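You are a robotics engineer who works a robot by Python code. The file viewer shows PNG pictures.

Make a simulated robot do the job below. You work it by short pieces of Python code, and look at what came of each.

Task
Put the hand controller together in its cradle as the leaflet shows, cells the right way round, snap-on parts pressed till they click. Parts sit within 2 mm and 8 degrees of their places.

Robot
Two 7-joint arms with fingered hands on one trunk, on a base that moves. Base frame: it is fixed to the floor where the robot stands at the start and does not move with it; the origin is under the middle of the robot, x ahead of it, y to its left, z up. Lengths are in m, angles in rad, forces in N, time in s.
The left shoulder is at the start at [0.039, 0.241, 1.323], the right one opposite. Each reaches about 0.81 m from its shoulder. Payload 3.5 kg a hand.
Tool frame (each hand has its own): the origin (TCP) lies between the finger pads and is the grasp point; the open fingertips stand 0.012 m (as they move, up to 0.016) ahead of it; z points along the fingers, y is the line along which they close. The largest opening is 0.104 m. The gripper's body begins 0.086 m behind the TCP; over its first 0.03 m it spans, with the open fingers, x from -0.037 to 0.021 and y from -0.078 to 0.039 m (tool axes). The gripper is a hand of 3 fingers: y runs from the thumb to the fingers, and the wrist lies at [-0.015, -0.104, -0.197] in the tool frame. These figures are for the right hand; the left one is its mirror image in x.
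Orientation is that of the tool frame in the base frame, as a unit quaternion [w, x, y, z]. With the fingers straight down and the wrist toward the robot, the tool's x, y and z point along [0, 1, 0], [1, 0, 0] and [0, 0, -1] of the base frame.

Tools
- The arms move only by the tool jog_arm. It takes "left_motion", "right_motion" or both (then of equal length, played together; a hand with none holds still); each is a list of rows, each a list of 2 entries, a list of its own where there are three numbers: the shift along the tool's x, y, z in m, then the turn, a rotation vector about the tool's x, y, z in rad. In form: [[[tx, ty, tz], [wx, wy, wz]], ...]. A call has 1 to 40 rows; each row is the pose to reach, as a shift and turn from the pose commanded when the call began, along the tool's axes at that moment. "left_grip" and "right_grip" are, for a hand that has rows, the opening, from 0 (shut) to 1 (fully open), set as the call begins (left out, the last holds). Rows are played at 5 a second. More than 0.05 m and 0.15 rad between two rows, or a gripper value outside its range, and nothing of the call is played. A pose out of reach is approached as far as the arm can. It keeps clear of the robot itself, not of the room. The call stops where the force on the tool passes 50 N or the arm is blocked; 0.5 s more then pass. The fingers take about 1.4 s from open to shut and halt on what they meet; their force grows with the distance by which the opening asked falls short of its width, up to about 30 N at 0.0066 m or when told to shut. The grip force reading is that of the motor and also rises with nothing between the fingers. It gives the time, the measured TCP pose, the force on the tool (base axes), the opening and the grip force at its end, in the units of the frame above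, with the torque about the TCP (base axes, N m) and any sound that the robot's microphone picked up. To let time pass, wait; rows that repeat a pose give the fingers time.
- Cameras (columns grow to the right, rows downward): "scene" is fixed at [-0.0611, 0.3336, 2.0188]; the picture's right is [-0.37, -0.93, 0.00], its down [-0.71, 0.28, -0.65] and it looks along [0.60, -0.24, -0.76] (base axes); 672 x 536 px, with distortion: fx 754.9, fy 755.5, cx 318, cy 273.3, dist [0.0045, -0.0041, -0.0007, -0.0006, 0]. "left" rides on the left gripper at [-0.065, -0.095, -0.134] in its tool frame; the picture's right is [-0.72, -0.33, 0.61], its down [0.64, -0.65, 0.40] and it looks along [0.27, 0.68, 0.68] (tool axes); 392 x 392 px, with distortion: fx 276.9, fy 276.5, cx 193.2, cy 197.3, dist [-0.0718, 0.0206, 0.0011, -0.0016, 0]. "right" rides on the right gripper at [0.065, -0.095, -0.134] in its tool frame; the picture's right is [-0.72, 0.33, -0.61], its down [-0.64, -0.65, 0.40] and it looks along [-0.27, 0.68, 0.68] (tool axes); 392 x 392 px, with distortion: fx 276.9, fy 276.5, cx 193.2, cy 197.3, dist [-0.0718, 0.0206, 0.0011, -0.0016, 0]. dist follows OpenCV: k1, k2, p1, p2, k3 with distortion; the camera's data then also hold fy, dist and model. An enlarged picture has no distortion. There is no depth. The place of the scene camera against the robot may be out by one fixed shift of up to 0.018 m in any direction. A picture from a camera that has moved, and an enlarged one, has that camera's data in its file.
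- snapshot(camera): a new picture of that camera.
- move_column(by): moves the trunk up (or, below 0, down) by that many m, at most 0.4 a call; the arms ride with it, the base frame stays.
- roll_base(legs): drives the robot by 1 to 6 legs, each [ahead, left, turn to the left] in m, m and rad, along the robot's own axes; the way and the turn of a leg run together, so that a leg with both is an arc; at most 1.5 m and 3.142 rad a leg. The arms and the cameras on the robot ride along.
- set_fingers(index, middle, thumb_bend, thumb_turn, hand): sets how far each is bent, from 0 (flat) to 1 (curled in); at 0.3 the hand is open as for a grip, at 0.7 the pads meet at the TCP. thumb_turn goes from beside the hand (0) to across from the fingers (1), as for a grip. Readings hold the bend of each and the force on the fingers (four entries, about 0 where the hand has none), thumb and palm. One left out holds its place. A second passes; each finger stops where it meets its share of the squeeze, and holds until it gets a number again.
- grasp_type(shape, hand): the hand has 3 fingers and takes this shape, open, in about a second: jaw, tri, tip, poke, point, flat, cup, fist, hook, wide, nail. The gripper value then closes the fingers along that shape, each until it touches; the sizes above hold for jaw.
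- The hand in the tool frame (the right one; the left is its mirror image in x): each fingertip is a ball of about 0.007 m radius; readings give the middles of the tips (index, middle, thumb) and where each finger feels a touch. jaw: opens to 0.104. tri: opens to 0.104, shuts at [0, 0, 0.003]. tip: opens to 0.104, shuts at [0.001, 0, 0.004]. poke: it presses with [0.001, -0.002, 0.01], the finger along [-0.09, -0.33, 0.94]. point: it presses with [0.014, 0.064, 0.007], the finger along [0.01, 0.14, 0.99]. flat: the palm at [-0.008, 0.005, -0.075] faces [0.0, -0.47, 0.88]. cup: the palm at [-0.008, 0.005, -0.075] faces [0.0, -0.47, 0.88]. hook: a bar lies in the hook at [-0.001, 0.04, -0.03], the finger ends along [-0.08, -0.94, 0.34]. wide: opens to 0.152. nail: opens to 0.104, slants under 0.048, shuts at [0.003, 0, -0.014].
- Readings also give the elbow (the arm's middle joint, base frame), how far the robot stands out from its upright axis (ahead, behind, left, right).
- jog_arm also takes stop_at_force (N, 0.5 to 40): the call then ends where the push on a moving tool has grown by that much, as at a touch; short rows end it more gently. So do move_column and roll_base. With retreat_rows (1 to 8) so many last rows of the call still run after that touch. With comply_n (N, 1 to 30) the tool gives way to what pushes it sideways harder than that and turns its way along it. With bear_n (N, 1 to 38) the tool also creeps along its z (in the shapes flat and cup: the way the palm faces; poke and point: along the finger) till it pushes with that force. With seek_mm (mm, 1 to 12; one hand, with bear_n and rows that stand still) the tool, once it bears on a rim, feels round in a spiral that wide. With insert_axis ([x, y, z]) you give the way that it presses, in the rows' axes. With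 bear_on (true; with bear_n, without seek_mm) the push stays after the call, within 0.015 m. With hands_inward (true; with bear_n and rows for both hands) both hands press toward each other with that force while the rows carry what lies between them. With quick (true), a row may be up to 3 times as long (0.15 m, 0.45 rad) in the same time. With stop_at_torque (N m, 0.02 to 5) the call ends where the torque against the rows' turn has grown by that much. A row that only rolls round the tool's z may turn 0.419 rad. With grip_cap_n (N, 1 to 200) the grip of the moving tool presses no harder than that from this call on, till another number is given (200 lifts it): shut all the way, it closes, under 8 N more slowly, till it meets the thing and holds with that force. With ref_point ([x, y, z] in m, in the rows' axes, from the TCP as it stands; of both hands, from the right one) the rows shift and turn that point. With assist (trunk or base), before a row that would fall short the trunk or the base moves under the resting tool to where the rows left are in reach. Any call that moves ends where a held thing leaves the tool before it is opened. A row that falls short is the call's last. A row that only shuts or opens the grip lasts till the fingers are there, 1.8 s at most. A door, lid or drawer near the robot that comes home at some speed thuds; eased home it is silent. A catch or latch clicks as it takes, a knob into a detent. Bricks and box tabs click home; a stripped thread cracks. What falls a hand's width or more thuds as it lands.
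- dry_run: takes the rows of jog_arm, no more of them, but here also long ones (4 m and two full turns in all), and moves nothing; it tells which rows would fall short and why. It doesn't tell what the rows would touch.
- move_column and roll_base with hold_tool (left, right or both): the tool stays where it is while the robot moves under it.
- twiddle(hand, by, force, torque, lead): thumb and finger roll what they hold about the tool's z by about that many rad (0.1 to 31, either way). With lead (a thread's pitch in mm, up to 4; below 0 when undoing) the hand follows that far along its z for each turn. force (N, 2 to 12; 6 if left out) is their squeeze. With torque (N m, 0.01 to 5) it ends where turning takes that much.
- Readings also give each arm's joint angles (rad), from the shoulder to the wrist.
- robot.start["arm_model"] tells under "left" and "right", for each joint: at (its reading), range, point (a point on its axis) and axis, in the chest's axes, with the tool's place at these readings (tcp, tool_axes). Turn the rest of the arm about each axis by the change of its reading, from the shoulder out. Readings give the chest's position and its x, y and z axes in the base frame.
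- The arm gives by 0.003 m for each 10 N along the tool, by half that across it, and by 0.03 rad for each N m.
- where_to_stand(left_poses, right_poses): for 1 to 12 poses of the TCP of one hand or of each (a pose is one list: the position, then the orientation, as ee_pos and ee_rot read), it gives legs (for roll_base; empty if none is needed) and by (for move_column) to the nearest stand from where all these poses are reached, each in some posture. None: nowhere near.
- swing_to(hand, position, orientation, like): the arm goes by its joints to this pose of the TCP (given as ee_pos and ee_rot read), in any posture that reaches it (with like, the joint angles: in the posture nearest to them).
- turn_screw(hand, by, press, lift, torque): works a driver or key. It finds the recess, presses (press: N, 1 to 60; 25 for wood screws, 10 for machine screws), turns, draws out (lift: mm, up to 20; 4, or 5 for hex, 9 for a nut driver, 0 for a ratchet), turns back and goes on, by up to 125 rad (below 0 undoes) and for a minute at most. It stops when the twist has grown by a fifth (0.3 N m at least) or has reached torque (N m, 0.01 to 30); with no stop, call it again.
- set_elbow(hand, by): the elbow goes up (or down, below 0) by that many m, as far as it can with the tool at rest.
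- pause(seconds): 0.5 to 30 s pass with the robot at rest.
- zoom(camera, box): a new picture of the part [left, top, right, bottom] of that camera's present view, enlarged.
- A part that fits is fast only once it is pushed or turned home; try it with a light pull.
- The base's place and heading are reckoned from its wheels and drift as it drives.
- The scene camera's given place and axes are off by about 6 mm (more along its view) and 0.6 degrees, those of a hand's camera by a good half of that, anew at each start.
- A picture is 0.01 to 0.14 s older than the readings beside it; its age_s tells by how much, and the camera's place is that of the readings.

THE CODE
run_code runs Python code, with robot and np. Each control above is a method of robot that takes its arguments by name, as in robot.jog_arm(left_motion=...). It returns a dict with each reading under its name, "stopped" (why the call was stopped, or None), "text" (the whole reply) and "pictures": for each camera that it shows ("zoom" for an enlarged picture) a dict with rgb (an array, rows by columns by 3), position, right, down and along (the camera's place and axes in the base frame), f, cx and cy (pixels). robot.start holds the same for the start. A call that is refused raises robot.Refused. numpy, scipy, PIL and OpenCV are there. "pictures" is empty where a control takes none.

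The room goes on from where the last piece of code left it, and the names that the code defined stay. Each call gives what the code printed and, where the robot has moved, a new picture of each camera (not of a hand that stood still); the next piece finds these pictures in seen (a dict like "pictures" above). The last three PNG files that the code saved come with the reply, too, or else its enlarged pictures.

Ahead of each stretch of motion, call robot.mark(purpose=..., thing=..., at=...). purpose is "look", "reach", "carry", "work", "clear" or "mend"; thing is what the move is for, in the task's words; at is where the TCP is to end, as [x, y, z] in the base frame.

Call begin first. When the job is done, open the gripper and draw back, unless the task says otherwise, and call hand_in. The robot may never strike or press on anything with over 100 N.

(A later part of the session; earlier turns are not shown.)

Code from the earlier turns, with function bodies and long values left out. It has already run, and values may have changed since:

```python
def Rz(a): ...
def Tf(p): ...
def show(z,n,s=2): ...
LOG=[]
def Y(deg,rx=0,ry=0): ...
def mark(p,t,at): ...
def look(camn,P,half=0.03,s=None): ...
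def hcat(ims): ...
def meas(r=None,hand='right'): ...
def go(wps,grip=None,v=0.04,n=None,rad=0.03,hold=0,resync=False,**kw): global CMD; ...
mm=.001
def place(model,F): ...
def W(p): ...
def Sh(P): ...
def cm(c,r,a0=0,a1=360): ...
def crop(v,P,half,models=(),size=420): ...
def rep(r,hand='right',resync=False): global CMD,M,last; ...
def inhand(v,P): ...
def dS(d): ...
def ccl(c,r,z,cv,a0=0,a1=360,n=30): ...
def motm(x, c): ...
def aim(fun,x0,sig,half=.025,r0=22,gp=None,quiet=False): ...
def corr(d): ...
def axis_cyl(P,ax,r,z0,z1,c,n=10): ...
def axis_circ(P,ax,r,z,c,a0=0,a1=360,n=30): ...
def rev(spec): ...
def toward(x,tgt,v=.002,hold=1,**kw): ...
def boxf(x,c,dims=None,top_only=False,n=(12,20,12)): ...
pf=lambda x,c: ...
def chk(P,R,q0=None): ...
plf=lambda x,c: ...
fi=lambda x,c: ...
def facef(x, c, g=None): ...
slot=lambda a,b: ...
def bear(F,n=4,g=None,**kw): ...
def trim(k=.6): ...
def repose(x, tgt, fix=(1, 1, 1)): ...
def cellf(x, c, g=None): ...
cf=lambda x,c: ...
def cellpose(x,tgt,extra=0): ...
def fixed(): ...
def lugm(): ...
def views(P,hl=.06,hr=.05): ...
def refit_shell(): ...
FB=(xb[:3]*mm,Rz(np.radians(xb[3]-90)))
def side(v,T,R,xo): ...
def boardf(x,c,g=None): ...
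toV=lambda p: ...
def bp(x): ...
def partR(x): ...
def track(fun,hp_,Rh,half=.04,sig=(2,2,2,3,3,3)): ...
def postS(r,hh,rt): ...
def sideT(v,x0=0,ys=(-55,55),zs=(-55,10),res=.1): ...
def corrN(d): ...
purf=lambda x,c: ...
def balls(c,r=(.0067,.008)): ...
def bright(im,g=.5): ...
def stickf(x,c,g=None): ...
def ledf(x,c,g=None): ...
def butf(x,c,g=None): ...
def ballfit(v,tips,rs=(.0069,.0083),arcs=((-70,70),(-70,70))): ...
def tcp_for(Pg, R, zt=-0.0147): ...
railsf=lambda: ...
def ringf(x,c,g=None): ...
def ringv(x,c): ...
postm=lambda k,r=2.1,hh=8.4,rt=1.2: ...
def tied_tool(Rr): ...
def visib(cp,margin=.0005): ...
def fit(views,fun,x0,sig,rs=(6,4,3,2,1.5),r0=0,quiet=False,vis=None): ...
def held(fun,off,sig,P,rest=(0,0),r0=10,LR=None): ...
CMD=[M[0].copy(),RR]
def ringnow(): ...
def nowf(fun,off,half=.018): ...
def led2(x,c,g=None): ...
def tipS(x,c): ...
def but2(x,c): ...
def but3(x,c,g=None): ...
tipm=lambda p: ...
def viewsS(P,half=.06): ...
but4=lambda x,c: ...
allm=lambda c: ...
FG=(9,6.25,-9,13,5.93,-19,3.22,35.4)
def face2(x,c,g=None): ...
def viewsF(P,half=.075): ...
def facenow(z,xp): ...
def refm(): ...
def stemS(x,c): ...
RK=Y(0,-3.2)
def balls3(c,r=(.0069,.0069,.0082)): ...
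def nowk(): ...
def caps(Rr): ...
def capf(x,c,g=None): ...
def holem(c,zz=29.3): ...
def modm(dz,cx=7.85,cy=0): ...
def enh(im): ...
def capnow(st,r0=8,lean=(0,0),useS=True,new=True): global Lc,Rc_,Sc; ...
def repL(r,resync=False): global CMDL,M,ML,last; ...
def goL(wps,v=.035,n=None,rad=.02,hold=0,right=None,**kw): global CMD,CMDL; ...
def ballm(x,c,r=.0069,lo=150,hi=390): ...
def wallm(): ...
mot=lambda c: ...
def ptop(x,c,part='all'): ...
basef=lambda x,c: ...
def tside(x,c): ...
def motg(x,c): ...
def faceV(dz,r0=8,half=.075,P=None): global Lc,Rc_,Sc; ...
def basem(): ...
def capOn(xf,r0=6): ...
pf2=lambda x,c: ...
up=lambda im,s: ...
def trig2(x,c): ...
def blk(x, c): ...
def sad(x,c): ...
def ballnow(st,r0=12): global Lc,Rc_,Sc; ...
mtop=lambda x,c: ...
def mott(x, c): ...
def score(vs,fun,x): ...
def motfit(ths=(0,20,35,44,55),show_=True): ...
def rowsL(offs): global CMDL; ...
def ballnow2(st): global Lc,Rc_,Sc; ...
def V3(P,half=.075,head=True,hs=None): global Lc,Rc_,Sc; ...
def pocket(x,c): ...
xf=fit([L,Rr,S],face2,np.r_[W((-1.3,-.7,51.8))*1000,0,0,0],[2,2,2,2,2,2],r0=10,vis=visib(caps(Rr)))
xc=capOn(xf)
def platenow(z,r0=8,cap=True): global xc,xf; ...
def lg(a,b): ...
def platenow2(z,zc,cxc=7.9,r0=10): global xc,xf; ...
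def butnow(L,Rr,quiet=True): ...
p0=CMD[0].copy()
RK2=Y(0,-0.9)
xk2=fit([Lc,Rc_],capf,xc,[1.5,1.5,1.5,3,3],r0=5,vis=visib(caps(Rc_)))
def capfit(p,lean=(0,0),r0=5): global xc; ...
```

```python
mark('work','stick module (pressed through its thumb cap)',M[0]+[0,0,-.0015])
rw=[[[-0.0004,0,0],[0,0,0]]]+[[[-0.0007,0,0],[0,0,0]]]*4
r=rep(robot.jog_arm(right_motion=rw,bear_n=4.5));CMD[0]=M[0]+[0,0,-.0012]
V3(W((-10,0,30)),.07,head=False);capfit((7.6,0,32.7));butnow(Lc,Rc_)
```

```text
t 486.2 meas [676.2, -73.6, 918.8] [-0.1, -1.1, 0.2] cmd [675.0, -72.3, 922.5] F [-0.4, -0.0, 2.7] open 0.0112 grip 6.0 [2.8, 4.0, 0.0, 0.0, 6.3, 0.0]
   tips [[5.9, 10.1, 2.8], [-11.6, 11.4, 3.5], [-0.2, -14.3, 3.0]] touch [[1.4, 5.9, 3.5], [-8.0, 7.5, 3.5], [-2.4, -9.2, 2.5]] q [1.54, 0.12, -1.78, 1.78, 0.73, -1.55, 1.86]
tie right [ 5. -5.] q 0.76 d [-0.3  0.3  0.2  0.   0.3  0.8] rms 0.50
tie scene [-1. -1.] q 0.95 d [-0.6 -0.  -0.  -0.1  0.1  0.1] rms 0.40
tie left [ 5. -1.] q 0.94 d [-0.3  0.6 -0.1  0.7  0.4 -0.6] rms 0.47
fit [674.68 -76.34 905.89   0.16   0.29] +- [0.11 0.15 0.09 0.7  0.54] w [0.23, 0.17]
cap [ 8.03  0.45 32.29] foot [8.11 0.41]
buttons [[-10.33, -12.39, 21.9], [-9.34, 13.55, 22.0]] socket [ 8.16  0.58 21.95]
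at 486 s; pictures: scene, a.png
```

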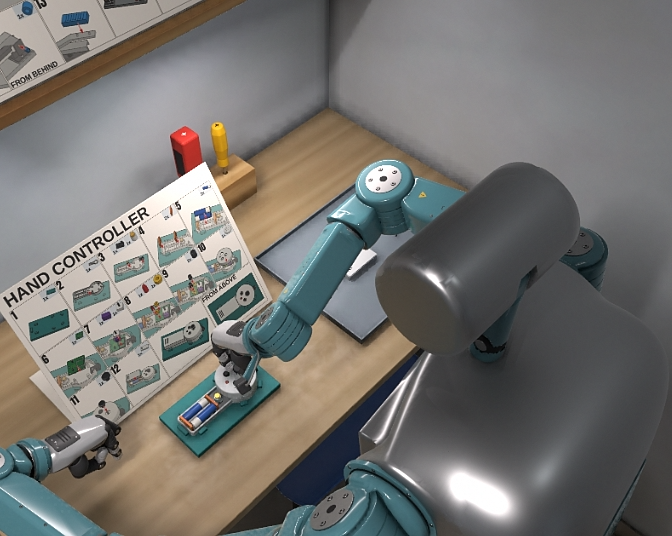

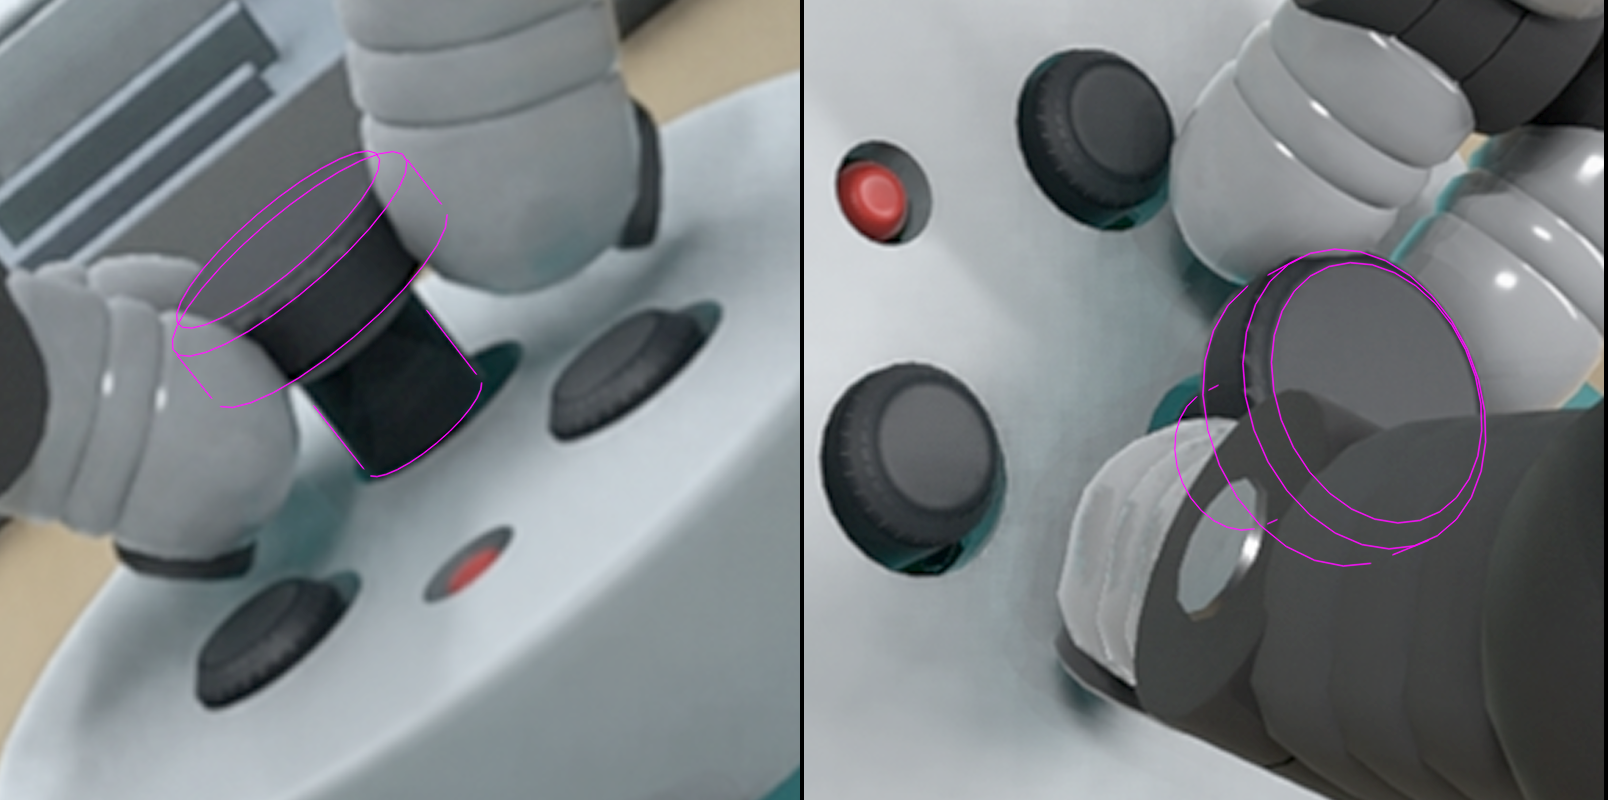

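```python
xfp=xf.copy()
def lowc(t,c,which):
    R=Rz(np.radians(xfp[3]-90));P=np.array(xfp[:3])*mm;gg=FG
    d={'led':(gg[5],0,gg[6]),'b1':(gg[2],gg[3],gg[4]),'b2':(gg[2],-gg[3],gg[4]),'st':(gg[0],0,gg[1])}[which]
    return place([cm((d[0],d[1],-t),d[2])],(P,R))
vR=look('right',W((-14,0,32)),.025,6);vR['d']=Rc_['d']
ims=[bright(crop(vR,W((-20,-.5,31)),.007,ms,520),.7) for ms in ([],[lambda c:lowc(0,c,'led'),lambda c:lowc(2,c,'led'),lambda c:lowc(3,c,'led')])]
ims+=[bright(crop(vR,W((-9.7,-13.3,31)),.010,ms,520),.7) for ms in ([lambda c:lowc(0,c,'b2'),lambda c:lowc(2,c,'b2'),lambda c:lowc(3,c,'b2')],)]
show(hcat(ims),'a',1)
```

```text
at 486 s; pictures: a.png
```

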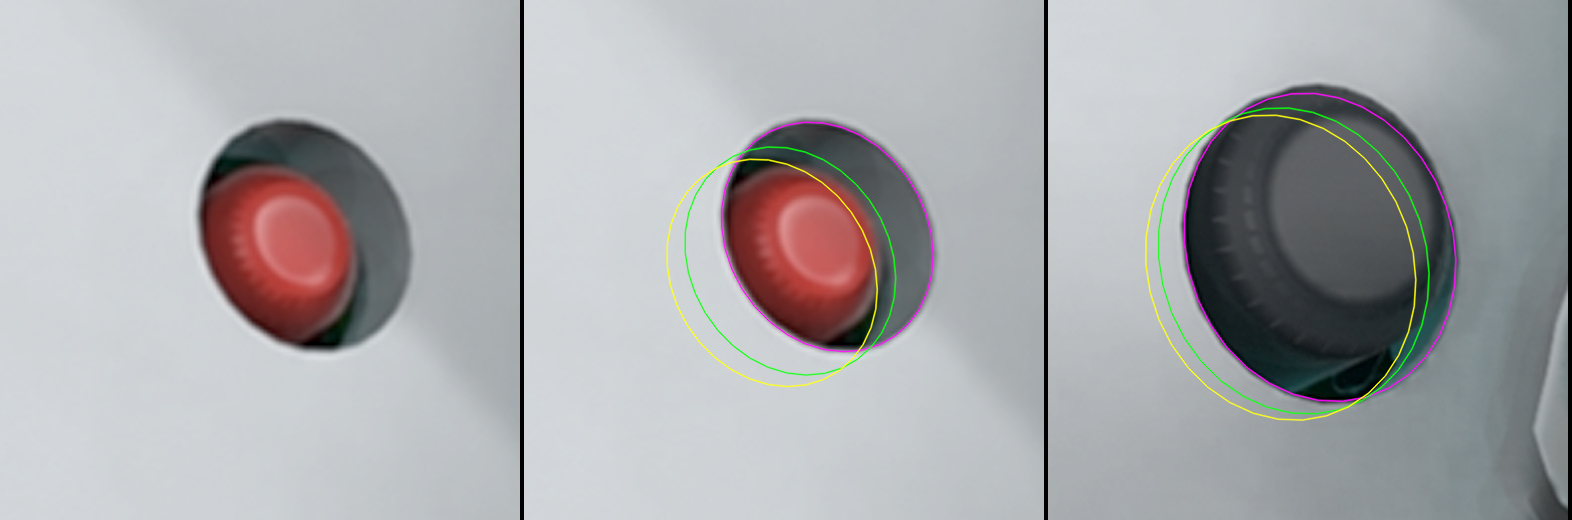

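```python
for i in range(233,255):
    r=LOG[i];P,R,al=meas(r,'left')
    ex=[l for l in r['text'].split('\n') if not l.startswith(('t:','left_','right_','trunk tr','robot x','stands out','chest ','left joints','right joints'))]
    print(i,r['t'],np.round(Sh(P),1),np.round(Tf(r.get('left_mean force',[0,0,0])),1),np.round(Tf(r['left_wrist_force']),1),r['left_finger forces'],ex)
for i in (107,110,111,112,120,121,122,194,195,207,208,209,210,211,212,213):
    r=LOG[i];print(i,r['t'],r.get('right_mean force'),r['right_wrist_force'],r['right_wrist_torque'],r['right_finger forces'],r['stopped'],r.get('right_touch'))
import linecache
ks=[k for k in linecache.cache if 'run' in k or '<' in k];print(len(ks),ks[-5:])
```

```text
233 417.0 [-263.    36.6   53.6] [0. 0. 0.] [-0.1  0.   0.1] [0.0, 0.1, 0.0, 0.1, 0.1, 0.0] []
234 419.4 [-117.3    9.5   39.8] [0. 0. 0.] [-0.3 -0.3 -0.1] [0.0, 0.1, 0.0, 0.0, 0.0, 0.0] []
235 420.7 [-117.     9.2   34.1] [0. 0. 0.] [ 0.3  0.1 -0.4] [0.1, 0.1, 0.0, 0.1, 0.0, 0.1] []
236 421.6 [-116.3    9.9   31.5] [0. 0. 0.] [ 0.6 -0.4  1.8] [1.5, 0.0, 0.0, 0.1, 0.0, 0.0] []
237 423.8 [-115.3   11.2   29.9] [-0.4 -1.4 16.2] [ 0.3 -1.3 19.3] [19.3, 0.1, 0.1, 0.1, 0.0, 0.1] ['heard: snap']
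238 426.0 [-115.5   11.1   29.5] [-0.9 -0.8 19.4] [-1.3  0.4 19.3] [19.6, 0.1, 0.0, 0.0, 0.1, 0.1] []
239 427.6 [-115.5   11.2   29.5] [-1.2 -0.4 19.5] [-1.2 -0.8 21. ] [19.8, 0.0, 0.0, 0.1, 0.0, 0.1] []
240 429.9 [-114.6   11.7   30.3] [ 0.1 -2.8 19.9] [-0.6 -2.  19.4] [19.9, 0.0, 0.1, 0.1, 0.0, 0.0] ['heard: pop']
241 432.0 [-116.    10.7   29.8] [0. 0. 0.] [-1.9  1.2 19.1] [20.3, 0.2, 0.0, 0.1, 0.0, 0.0] []
242 434.9 [-116.    10.8   29.9] [0. 0. 0.] [-1.8  2.  19.5] [20.5, 0.0, 0.0, 0.1, 0.1, 0.0] []
243 436.7 [-107.7    9.8   31.5] [0. 0. 0.] [-0.2  0.4  0.5] [0.1, 0.1, 0.1, 0.0, 0.0, 0.1] []
244 437.8 [-107.8   10.3   37.1] [0. 0. 0.] [-0.3  0.3 -0.1] [0.0, 0.0, 0.1, 0.0, 0.0, 0.0] []
245 439.2 [-99.9  10.5  34. ] [0. 0. 0.] [-0.   0.2 -0.1] [0.0, 0.0, 0.0, 0.1, 0.0, 0.0] []
246 441.0 [-104.6   10.8   32.4] [0. 0. 0.] [ 0.3 -0.9  1.1] [0.5, 0.1, 0.0, 0.0, 0.0, 0.1] []
247 442.5 [-107.2    9.6   34.5] [0. 0. 0.] [ 0.5 -0.2 -1.1] [0.0, 0.1, 0.1, 0.0, 0.0, 0.1] []
248 444.3 [-102.3   10.3   33.7] [0. 0. 0.] [0.3 0.3 1.1] [0.0, 0.1, 0.1, 0.0, 0.0, 0.0] []
249 446.7 [-106.9   10.9   32.6] [0. 0. 0.] [-0.6 -0.3 -0.4] [0.0, 0.0, 0.0, 0.1, 0.0, 0.1] []
250 448.2 [-107.4   10.    29.3] [0.7 0.7 5.6] [-0.2  0.5  6.2] [6.3, 0.0, 0.0, 0.1, 0.0, 0.0] ['heard: snap']
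251 450.4 [-152.7    9.7   35.5] [0. 0. 0.] [ 0.4 -0.3  0.7] [0.0, 0.0, 0.0, 0.0, 0.0, 0.0] []
252 451.4 [-152.9   10.8   32.5] [0. 0. 0.] [-0.2  0.1 -0.1] [0.2, 0.0, 0.0, 0.0, 0.1, 0.0] []
253 452.8 [-153.    11.2   31.3] [-0.8  0.3  5. ] [-1.1  0.4  5.5] [5.9, 0.0, 0.0, 0.0, 0.0, 0.0] ['heard: snap']
254 455.9 [-232.7   25.2   39.3] [0. 0. 0.] [ 0.2 -0.2 -0.2] [0.0, 0.1, 0.0, 0.0, 0.0, 0.0] []
107 201.2 None [0.3, -0.3, 1.6] [0.01, 0.03, -0.01] [3.9, 0.0, 0.0, 0.1, 4.8, 0.1] None [[0.0028, 0.0016, -0.0134], None, [0.0019, -0.0049, -0.0132]]
110 205.9 None [0.6, -0.2, 0.2] [0.01, 0.0, 0.0] [0.0, 0.1, 0.0, 0.0, 0.0, 0.1] None None
111 207.1 [0.02, -0.14, 0.87] [-1.1, -0.3, 1.1] [0.02, -0.02, -0.01] [1.2, 0.0, 0.0, 0.0, 0.1, 0.0] None [[0.006, 0.0159, -0.0077], None, None]
112 208.3 [-0.01, -0.52, 4.37] [0.9, -0.3, 6.6] [0.1, -0.1, 0.02] [7.1, 0.1, 0.0, 0.0, 0.0, 0.0] None [[0.0062, 0.0156, -0.0075], None, None]
120 223.4 None [0.6, 0.2, 0.5] [-0.01, 0.0, -0.03] [4.1, 0.1, 0.1, 0.0, 4.4, 0.1] None [[0.0005, 0.0001, -0.0112], None, [0.0011, -0.0049, -0.0111]]
121 224.7 [0.06, -0.24, 2.52] [-0.4, -0.9, 3.7] [-0.03, 0.01, -0.01] [4.8, 0.1, 0.0, 0.0, 9.5, 0.0] None [[0.0007, -0.0008, -0.0105], None, [0.0018, -0.0074, -0.0115]]
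122 227.0 [0.51, 0.14, 4.36] [-0.3, -0.6, 5.5] [-0.06, 0.1, -0.01] [0.0, 0.0, 0.0, 0.0, 4.6, 0.1] None [None, None, [0.0004, -0.0244, -0.0083]]
194 354.0 None [-0.1, -1.2, -0.2] [-0.01, 0.01, 0.01] [3.7, 2.8, 0.1, 0.1, 6.1, 0.0] None [[0.0052, 0.0355, 0.0043], [-0.0091, 0.0333, 0.0047], [0.0003, -0.0362, 0.0023]]
195 355.4 [-0.05, -0.75, 4.29] [0.1, -0.7, 5.9] [0.01, 0.03, 0.0] [3.5, 3.1, 0.1, 0.1, 7.0, 0.0] None [[0.0052, 0.0352, 0.0037], [-0.0092, 0.0338, 0.0037], [0.0003, -0.0356, 0.0027]]
207 377.1 None [0.6, 0.0, 1.3] [-0.02, -0.01, 0.03] [3.1, 3.2, 0.1, 0.0, 5.1, 0.1] None [[0.0036, 0.0069, 0.0046], [-0.0073, 0.0072, 0.0034], [-0.0018, -0.009, 0.0022]]
208 378.1 [0.09, 0.03, 1.78] [0.2, -0.8, 4.6] [-0.01, 0.02, 0.04] [3.1, 3.7, 0.0, 0.1, 6.2, 0.0] None [[0.0032, 0.007, 0.004], [-0.0074, 0.0071, 0.0041], [-0.0011, -0.0088, 0.0039]]
209 379.1 [-0.64, -0.6, 5.15] [0.0, -0.1, 5.8] [-0.01, 0.02, 0.0] [5.7, 5.6, 0.0, 0.1, 11.9, 0.1] None [[0.0032, 0.006, 0.0037], [-0.0088, 0.006, 0.0043], [-0.0014, -0.009, 0.0031]]
210 381.4 [0.07, -0.16, 0.4] [0.4, 0.0, 0.5] [-0.02, -0.02, 0.01] [0.1, 0.1, 0.0, 0.1, 0.0, 0.1] None None
211 383.2 None [-0.7, -0.3, -0.1] [0.04, -0.01, -0.01] [0.0, 0.0, 0.0, 0.0, 0.0, 0.1] None None
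212 384.8 [-0.32, -0.44, 7.1] [0.3, 0.3, 9.2] [-0.04, 0.16, 0.01] [0.0, 0.0, 0.0, 0.0, 9.3, 0.0] None [None, None, [0.003, -0.0239, 0.0121]]
213 386.7 None [0.7, -1.1, -0.2] [-0.04, -0.01, 0.03] [0.0, 0.1, 0.0, 0.1, 0.1, 0.0] None None
0 []
at 486 s; pictures: none, as the robot has not moved
```

```python
mark('clear','thumb cap',M[0]+[0,0,.001])
go([(CMD[0]+[0,0,.0008],RK2)],grip=.25,n=2,hold=3)
V3(W((-10,0,30)),.07,head=False);capfit((8,0.3,33.0),r0=9);butnow(Lc,Rc_)
```

```text
t 488.9 meas [675.5, -74.0, 918.3] [-0.1, -0.9, 0.0] cmd [676.2, -73.6, 918.4] F [0.1, 0.2, -0.0] open 0.0251 grip 0.1 [0.0, 0.0, 0.1, 0.1, 0.0, 0.0]
   tips [[5.9, 19.8, 4.4], [-10.4, 19.8, 4.4], [-0.2, -20.8, 3.3]] touch [] q [1.53, 0.12, -1.78, 1.78, 0.73, -1.55, 1.86]
tie right [ 6. -4.] q 0.75 d [-0.1 -0.4 -0.  -0.4  0.5  1. ] rms 0.49
tie scene [-1. -1.] q 0.95 d [-0.6 -0.   0.  -0.1  0.1  0.1] rms 0.39
tie left [ 4. -1.] q 0.94 d [-0.4  1.   0.   0.7  0.3 -0.6] rms 0.48
fit [674.38 -76.45 906.34  -0.26  -0.24] +- [0.08 0.11 0.07 0.38 0.43] w [0.52, 0.34]
cap [ 8.14  0.15 32.74] foot [8.08 0.23]
buttons [[-10.3, -12.37, 21.92], [-9.31, 13.86, 21.79]] socket [ 8.2   0.74 21.85]
at 489 s; pictures: scene, right, a.png
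```

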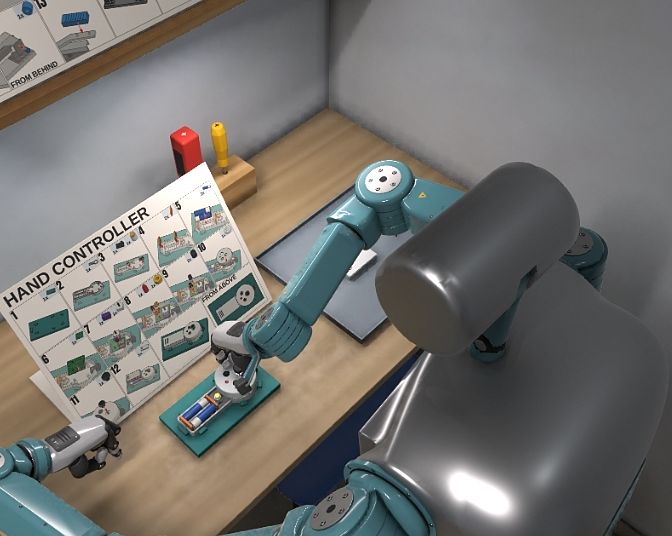

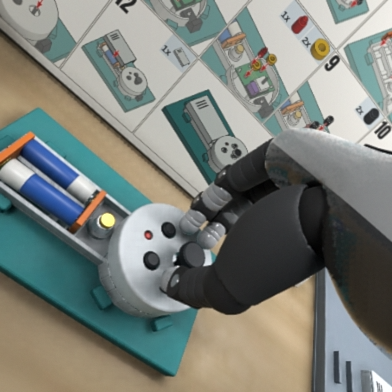

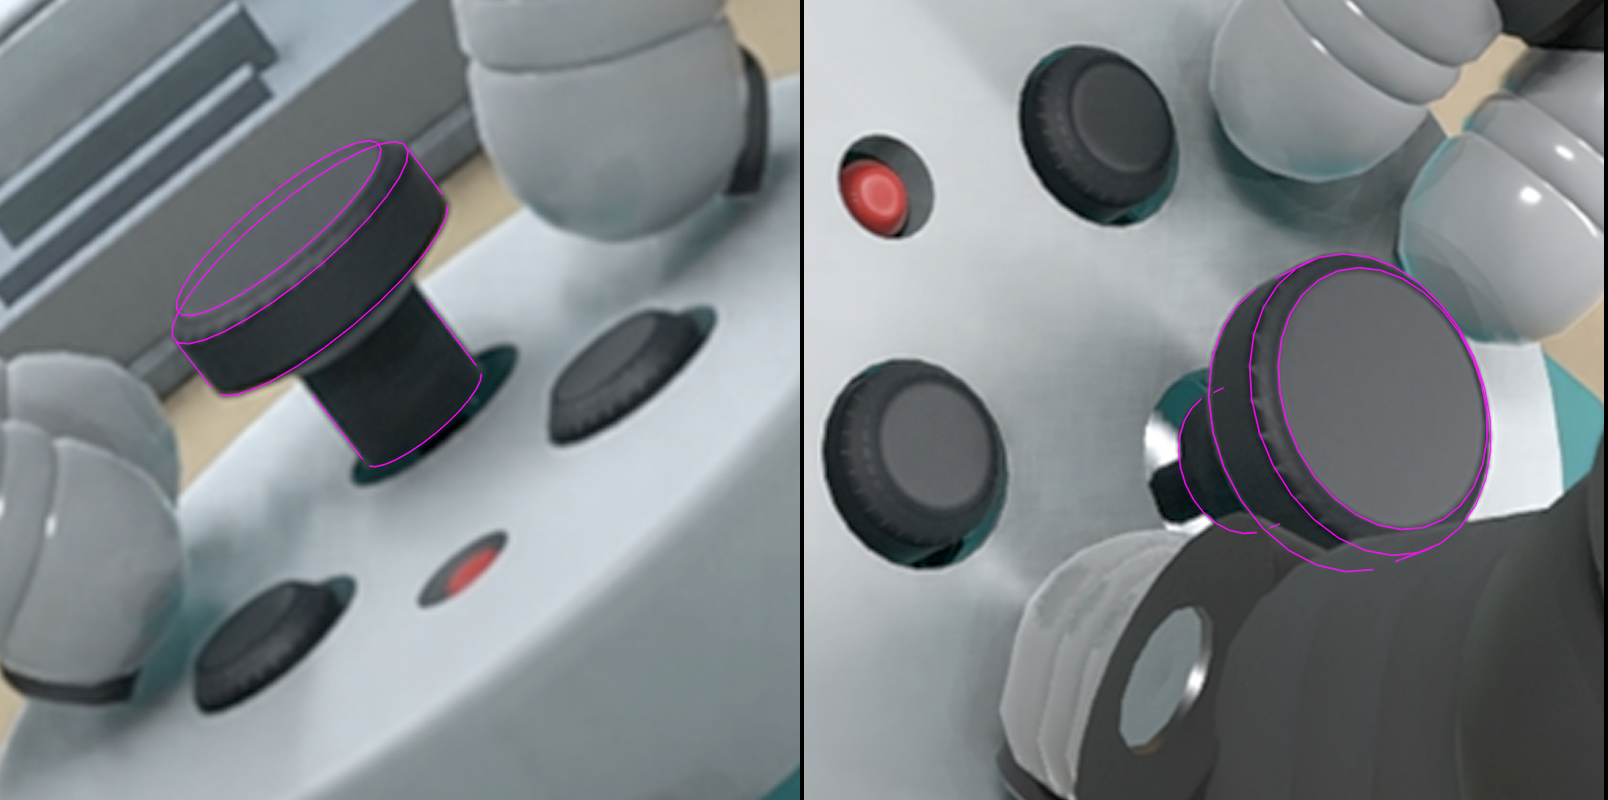

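View /workdir/runs/start0/leaf.png

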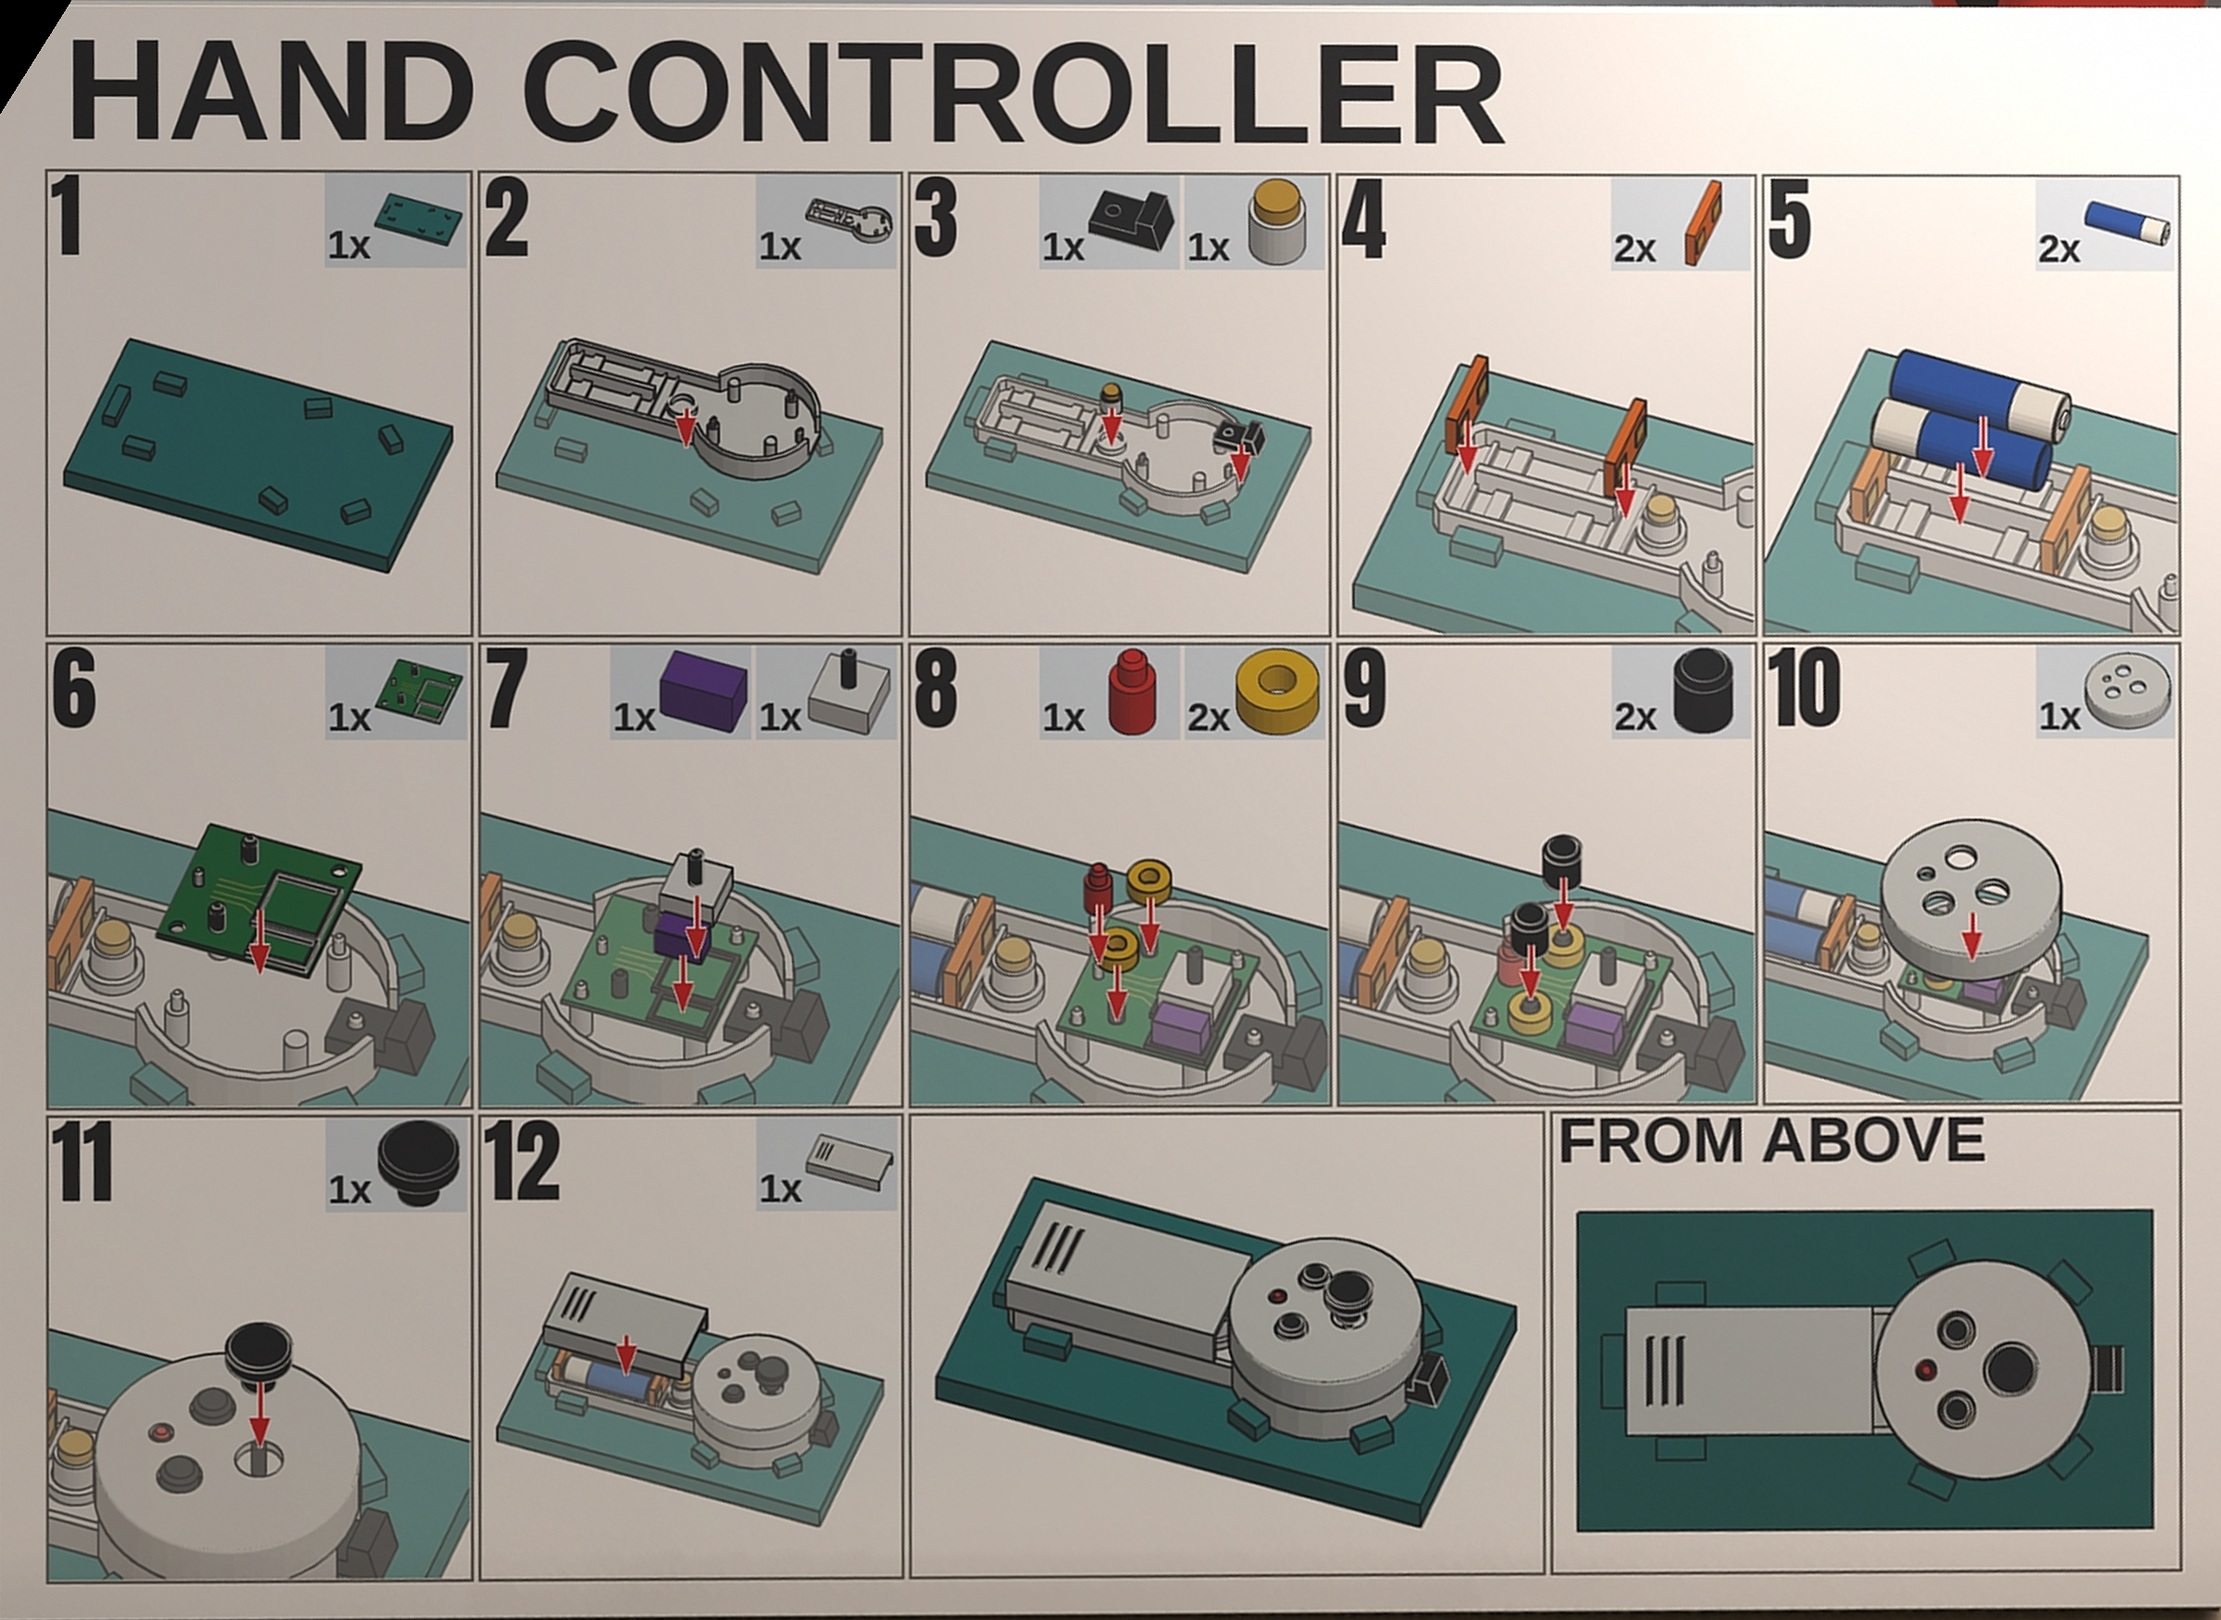

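```python
for k in ('xb','xb2','xbd','xb_','XPU','xpu','xp','xst','XST','xs','xs2','xs_','XLE','xl','xl3','XRN','XRF','xr','xk','xpk','xt','xtg','xtg2','xmo','XC1','XC2','XP1','XP2'):
    x=np.array(globals()[k],float)
    try: print(k,np.round(Sh(x[:3]*mm),2),x[3:].round(2))
    except Exception as e: print(k,x)
print(FB, np.round(Sh(FB[0]),2))
lg(88,104)
```

```text
xb [-3.28 -0.95 16.68] [-0.29  0.06 -0.16]
xb2 [-2.59 -0.06 16.66] [ 0.48  0.04 -0.04]
xbd [-2.96 -0.3  16.62] [-0.33  0.06 -0.01]
xb_ [-112.52    1.24   24.31] []
XPU [  9.95 -14.86  17.59] [-1.26 -1.69  0.21]
xpu [  9.6  -15.6   16.65] [0. 0. 0.]
xp [504.99 -22.09  -8.3 ] [-0.34 -0.   -0.   13.83  7.13  8.89]
xst [544.49  34.35  -8.3 ] [ 0.98  0.   -0.  ]
XST [ 7.87 -1.03 16.54] [-1.41 -0.19 -0.41]
xs [  -0.17    0.35 -963.14] []
xs2 [   0.     0.  -963.3] []
xs_ [  25.18 -777.51 -947.76] [-68.27   5.27]
XLE [-20.25  -0.49  16.84] [0.42 0.57]
xl [459.84 -63.86  -8.3 ] [-0.    0.    3.7  10.1   2.23 15.31]
xl3 [463.06 -64.3   -8.3 ] [ 0.    0.    3.74 10.08  2.49 13.86  1.82 14.95  5.5 ]
XRN [ -9.53 -12.51  16.74] [0.01 0.47]
XRF [-9.28 13.77 16.8 ] [-0.43  0.26]
xr [465.51 -20.47  -8.4 ] [-0.   -0.    6.02  2.68  5.25]
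xk [429.32  35.64  -8.4 ] [-0.   -0.    4.47  3.    8.87  9.59 13.94  8.66 14.07]
xpk [ 8.13  0.59 17.2 ] [0.12 9.08]
xt [  9.73 -15.42  17.69] [-1.47 -0.1  -1.09]
xtg [25.13  0.28  9.04] [-0.7   3.24 -0.57]
xtg2 [25.24  0.33  8.69] [-0.81  0.12 -0.06  5.92]
xmo [-44.    -0.03   2.24] [-1.06  1.01]
XC1 [-87.12   9.9   12.43] [-0.11  0.22]
XC2 [-84.85  -9.35  12.41] [181.63   0.59]
XP1 [-57.81   0.45   3.29] [-1.03 -0.07  1.09]
XP2 [-112.71    0.51    3.54] [ 0.45  0.21 -2.22]
(array([ 0.7134, -0.3371,  0.8741]), array([[-0.0054,  1.    ,  0.    ],
       [-1.    , -0.0054, -0.    ],
       [-0.    ,  0.    ,  1.    ]])) [269.01  37.81   0.48]
88 168.6 [180.7  26.9  16.2] [ 0.3 -0.   2.1] [-0.4 -0.2  2. ] jaw 0.0497 0.0 []
89 170.0 [180.5  26.9  16.5] [ 0.8 -0.1  2.6] [ 0.8 -0.   3. ] jaw 0.0373 4.9 []
90 171.2 [180.8  26.1  26. ] [-0.2 -0.8  1.1] [-0.2 -0.8  1.1] jaw 0.0312 3.5 []
91 172.9 [180.3  30.2  24.2] [ 0.2 -0.3 -0.1] [ 0.7 -0.8 -0.1] jaw 0.0311 3.5 []
92 175.9 [-0.9  4.5 39.4] [-0.3 -0.2  0.5] [-0.3 -0.2  0.5] jaw 0.0316 3.3 []
93 177.3 [-1.3  3.7 35.3] [0.8 0.2 0.6] [0.8 0.2 0.6] jaw 0.0316 2.9 []
94 179.0 [-0.2  3.9 34.1] [ 0.5 -0.4  1. ] [0.4 0.1 1.7] jaw 0.0294 2.8 []
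95 180.5 [-0.7  4.4 31.8] [ 0.  -0.2  1.1] [ 0.  -0.2  1.1] jaw 0.0319 3.3 []
96 182.3 [ 0.   3.6 32.1] [-3.9 -1.6  2.3] [-3.9 -1.6  2.3] jaw 0.0355 0.1 []
97 184.2 [26.4  4.6 63.5] [-0.6 -0.3  0.2] [-0.6 -0.3  0.2] jaw 0.038 0.1 []
98 185.1 [26.4  4.8 63.7] [ 0.8 -0.6  0. ] [ 0.8 -0.6  0. ] nail 0.1027 0.0 []
99 187.0 [62.3  0.5 63.6] [-0.5  0.2 -0.3] [-0.5  0.2 -0.3] nail 0.0206 2.0 []
100 190.1 [340.6 -14.9  18.1] [-0.  -0.5 -0.4] [-0.  -0.5 -0.4] nail 0.0182 0.1 []
101 191.4 [340.9 -14.4   7.6] [-0.5  0.2 -0.1] [-0.5  0.2 -0.1] nail 0.0182 0.0 []
102 192.3 [339.9 -13.8   4.6] [0.2 0.  0.3] [-0.4 -0.5  0. ] nail 0.0182 0.1 []
103 193.1 [340.6 -13.9   4.1] [-0.1 -0.3  1.7] [-0.1 -1.2  4.1] nail 0.0183 0.0 []
at 489 s; pictures: none, as the robot has not moved
```

```python
capb=np.array(xc[:3])*mm
ih=M[1].T@(capb-M[0])*1000;print('cap in hand',ih.round(2))
d=M[1]@((ih-np.array([-2.1,-1.3,14.9]))*mm);print(d*1000)
mark('reach','thumb cap on the stick module',M[0]+d)
go([(CMD[0]+d+[0,0,.0003],RK2)],n=3,hold=1)
V3(W((-10,0,30)),.07,head=False);capfit((8.1,0.15,32.7),r0=6)
capb=np.array(xc[:3])*mm
ih=M[1].T@(capb-M[0])*1000;print('cap in hand',ih.round(2))
```

```text
cap in hand [-2.5  -1.27 11.94]
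[-0.0151 -0.3981  2.9633]
t 489.9 meas [675.3, -74.4, 921.4] [-0.1, -0.9, 0.1] cmd [676.2, -74.0, 921.7] F [-0.1, -0.5, -0.3] open 0.0251 grip 0.0 [0.0, 0.0, 0.0, 0.0, 0.1, 0.0]
   tips [[5.9, 19.8, 4.4], [-10.4, 19.8, 4.4], [-0.2, -20.8, 3.3]] touch [] q [1.54, 0.12, -1.78, 1.79, 0.74, -1.56, 1.86]
tie right [ 2. -5.] q 0.77 d [-0.1 -0.4 -0.3 -0.8  0.3  1.2] rms 0.46
tie scene [-1. -1.] q 0.95 d [-0.6 -0.   0.  -0.1  0.1  0.1] rms 0.39
tie left [ 4. -1.] q 0.95 d [-0.4  1.   0.   0.8  0.2 -0.6] rms 0.48
fit [674.38 -76.52 906.32  -0.27  -0.19] +- [0.08 0.11 0.07 0.38 0.43] w [0.53, 0.35]
cap [ 8.21  0.16 32.72] foot [8.16 0.23]
cap in hand [-2.12 -1.12 15.03]
at 490 s; pictures: scene, right, a.png
```

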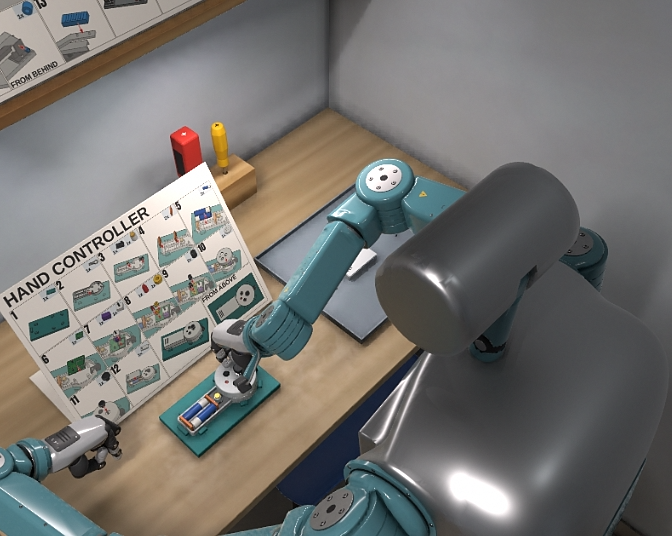

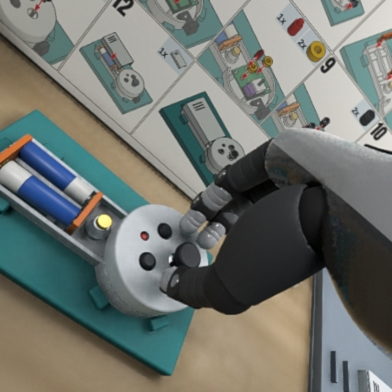

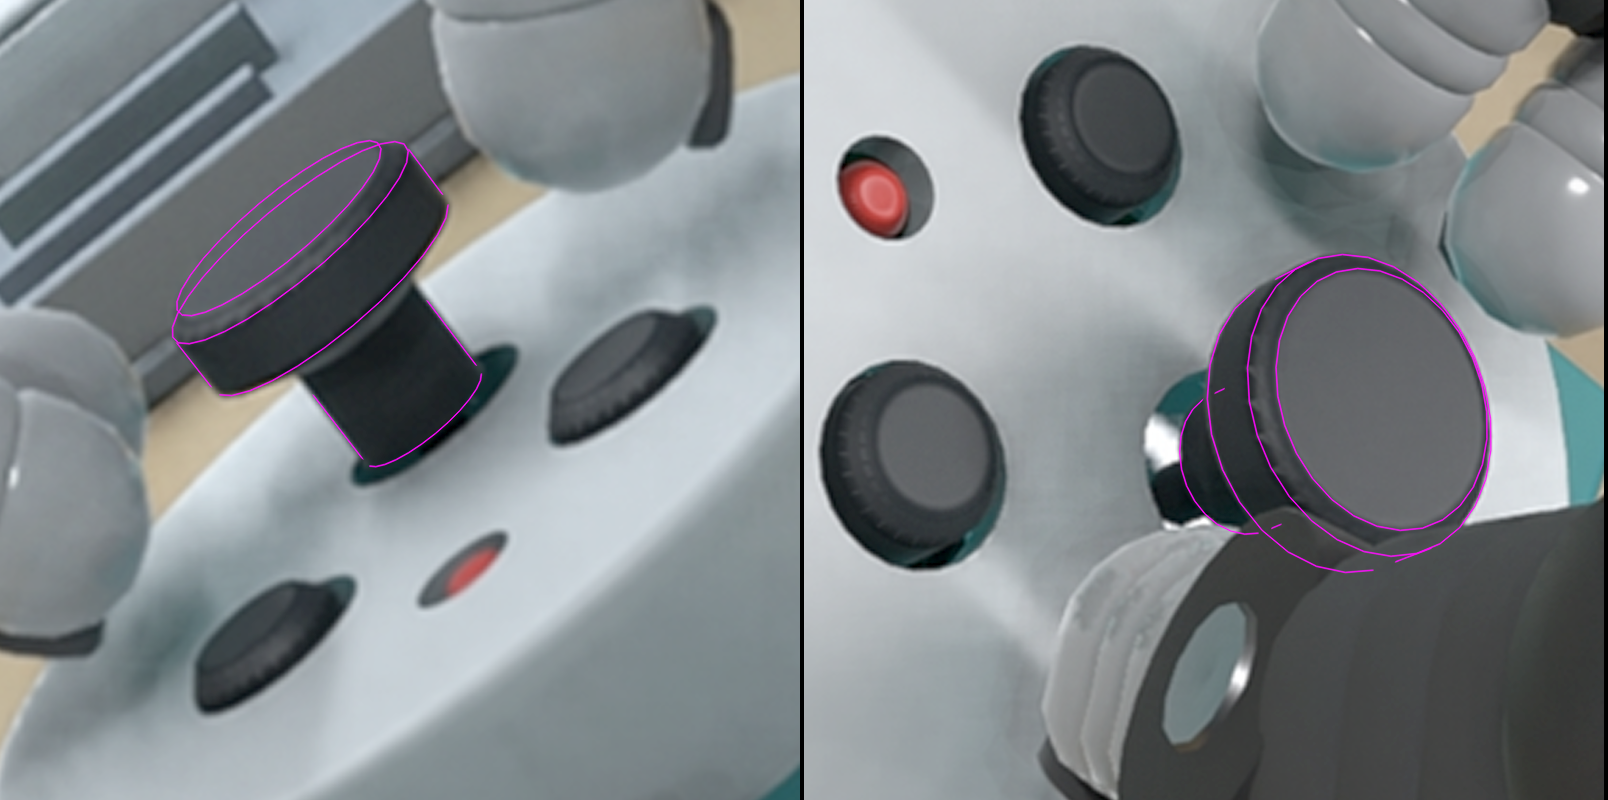

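```python
go([(CMD[0],RK2)],grip=0,n=2,hold=3,grip_cap_n=7)
V3(W((-10,0,30)),.07,head=False);capfit((8.1,0.15,32.7),r0=6);butnow(Lc,Rc_)
mark('work','stick module (light pull check)',M[0]+[0,0,.0015])
go([(CMD[0]+[0,0,.0018],RK2)],n=3,hold=2)
V3(W((-10,0,30)),.07,head=False);capfit((8.1,0.15,34.0),r0=8);butnow(Lc,Rc_)
```

```text
t 491.5 meas [675.2, -74.5, 921.3] [-0.1, -0.9, 0.1] cmd [676.2, -74.0, 921.7] F [0.1, -0.2, -0.0] open 0.01 grip 4.8 [2.8, 2.4, 0.0, 0.0, 4.9, 0.0]
   tips [[5.6, 10.3, 4.6], [-10.5, 12.9, 4.5], [-0.3, -14.0, 3.0]] touch [[2.9, 6.3, 3.8], [-8.1, 8.3, 4.0], [-1.3, -8.2, 2.5]] q [1.54, 0.12, -1.78, 1.79, 0.74, -1.56, 1.86]
tie right [ 2. -5.] q 0.77 d [-0.  -0.4 -0.3 -0.7  0.4  1.2] rms 0.46
tie scene [-1. -1.] q 0.95 d [-0.6 -0.  -0.  -0.1  0.1  0.1] rms 0.39
tie left [ 4. -1.] q 0.95 d [-0.3  1.  -0.   0.6  0.4 -0.8] rms 0.47
fit [675.26 -76.69 906.61   1.56  -0.6 ] +- [0.09 0.16 0.1  0.74 0.56] w [0.29, 0.16]
cap [ 8.38  1.04 33.01] foot [8.21 0.6 ]
buttons [[-10.29, -12.41, 21.95], [-9.27, 13.7, 21.97]] socket [ 8.22  0.65 21.96]
t 492.6 meas [676.1, -74.8, 923.7] [-0.1, -0.9, 0.1] cmd [676.2, -74.0, 923.5] F [-0.1, -0.1, 0.4] open 0.01 grip 4.8 [2.8, 2.4, 0.0, 0.1, 5.0, 0.0]
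   tips [[5.6, 10.3, 4.6], [-10.5, 12.9, 4.5], [-0.3, -14.0, 3.0]] touch [[2.9, 7.8, 4.2], [-8.2, 7.9, 3.9], [-0.8, -7.7, 3.1]] q [1.54, 0.12, -1.77, 1.79, 0.74, -1.56, 1.86]
tie right [ 7. -8.] q 0.71 d [ 0.  -0.1 -1.2 -1.1  0.5  2.2] rms 0.49
tie scene [-1. -1.] q 0.95 d [-0.6 -0.  -0.  -0.1  0.1  0.1] rms 0.39
tie left [ 4. -1.] q 0.95 d [-0.3  0.9 -0.   0.7  0.4 -0.7] rms 0.47
fit [675.28 -76.31 909.03  -0.01  -0.09] +- [0.1  0.16 0.1  0.79 0.58] w [0.27, 0.13]
cap [ 8.    1.06 35.43] foot [7.98 1.07]
buttons [[-10.35, -12.37, 21.93], [-9.63, 13.72, 21.85]] socket [ 8.01  0.67 21.89]
at 493 s; pictures: scene, right, a.png
```

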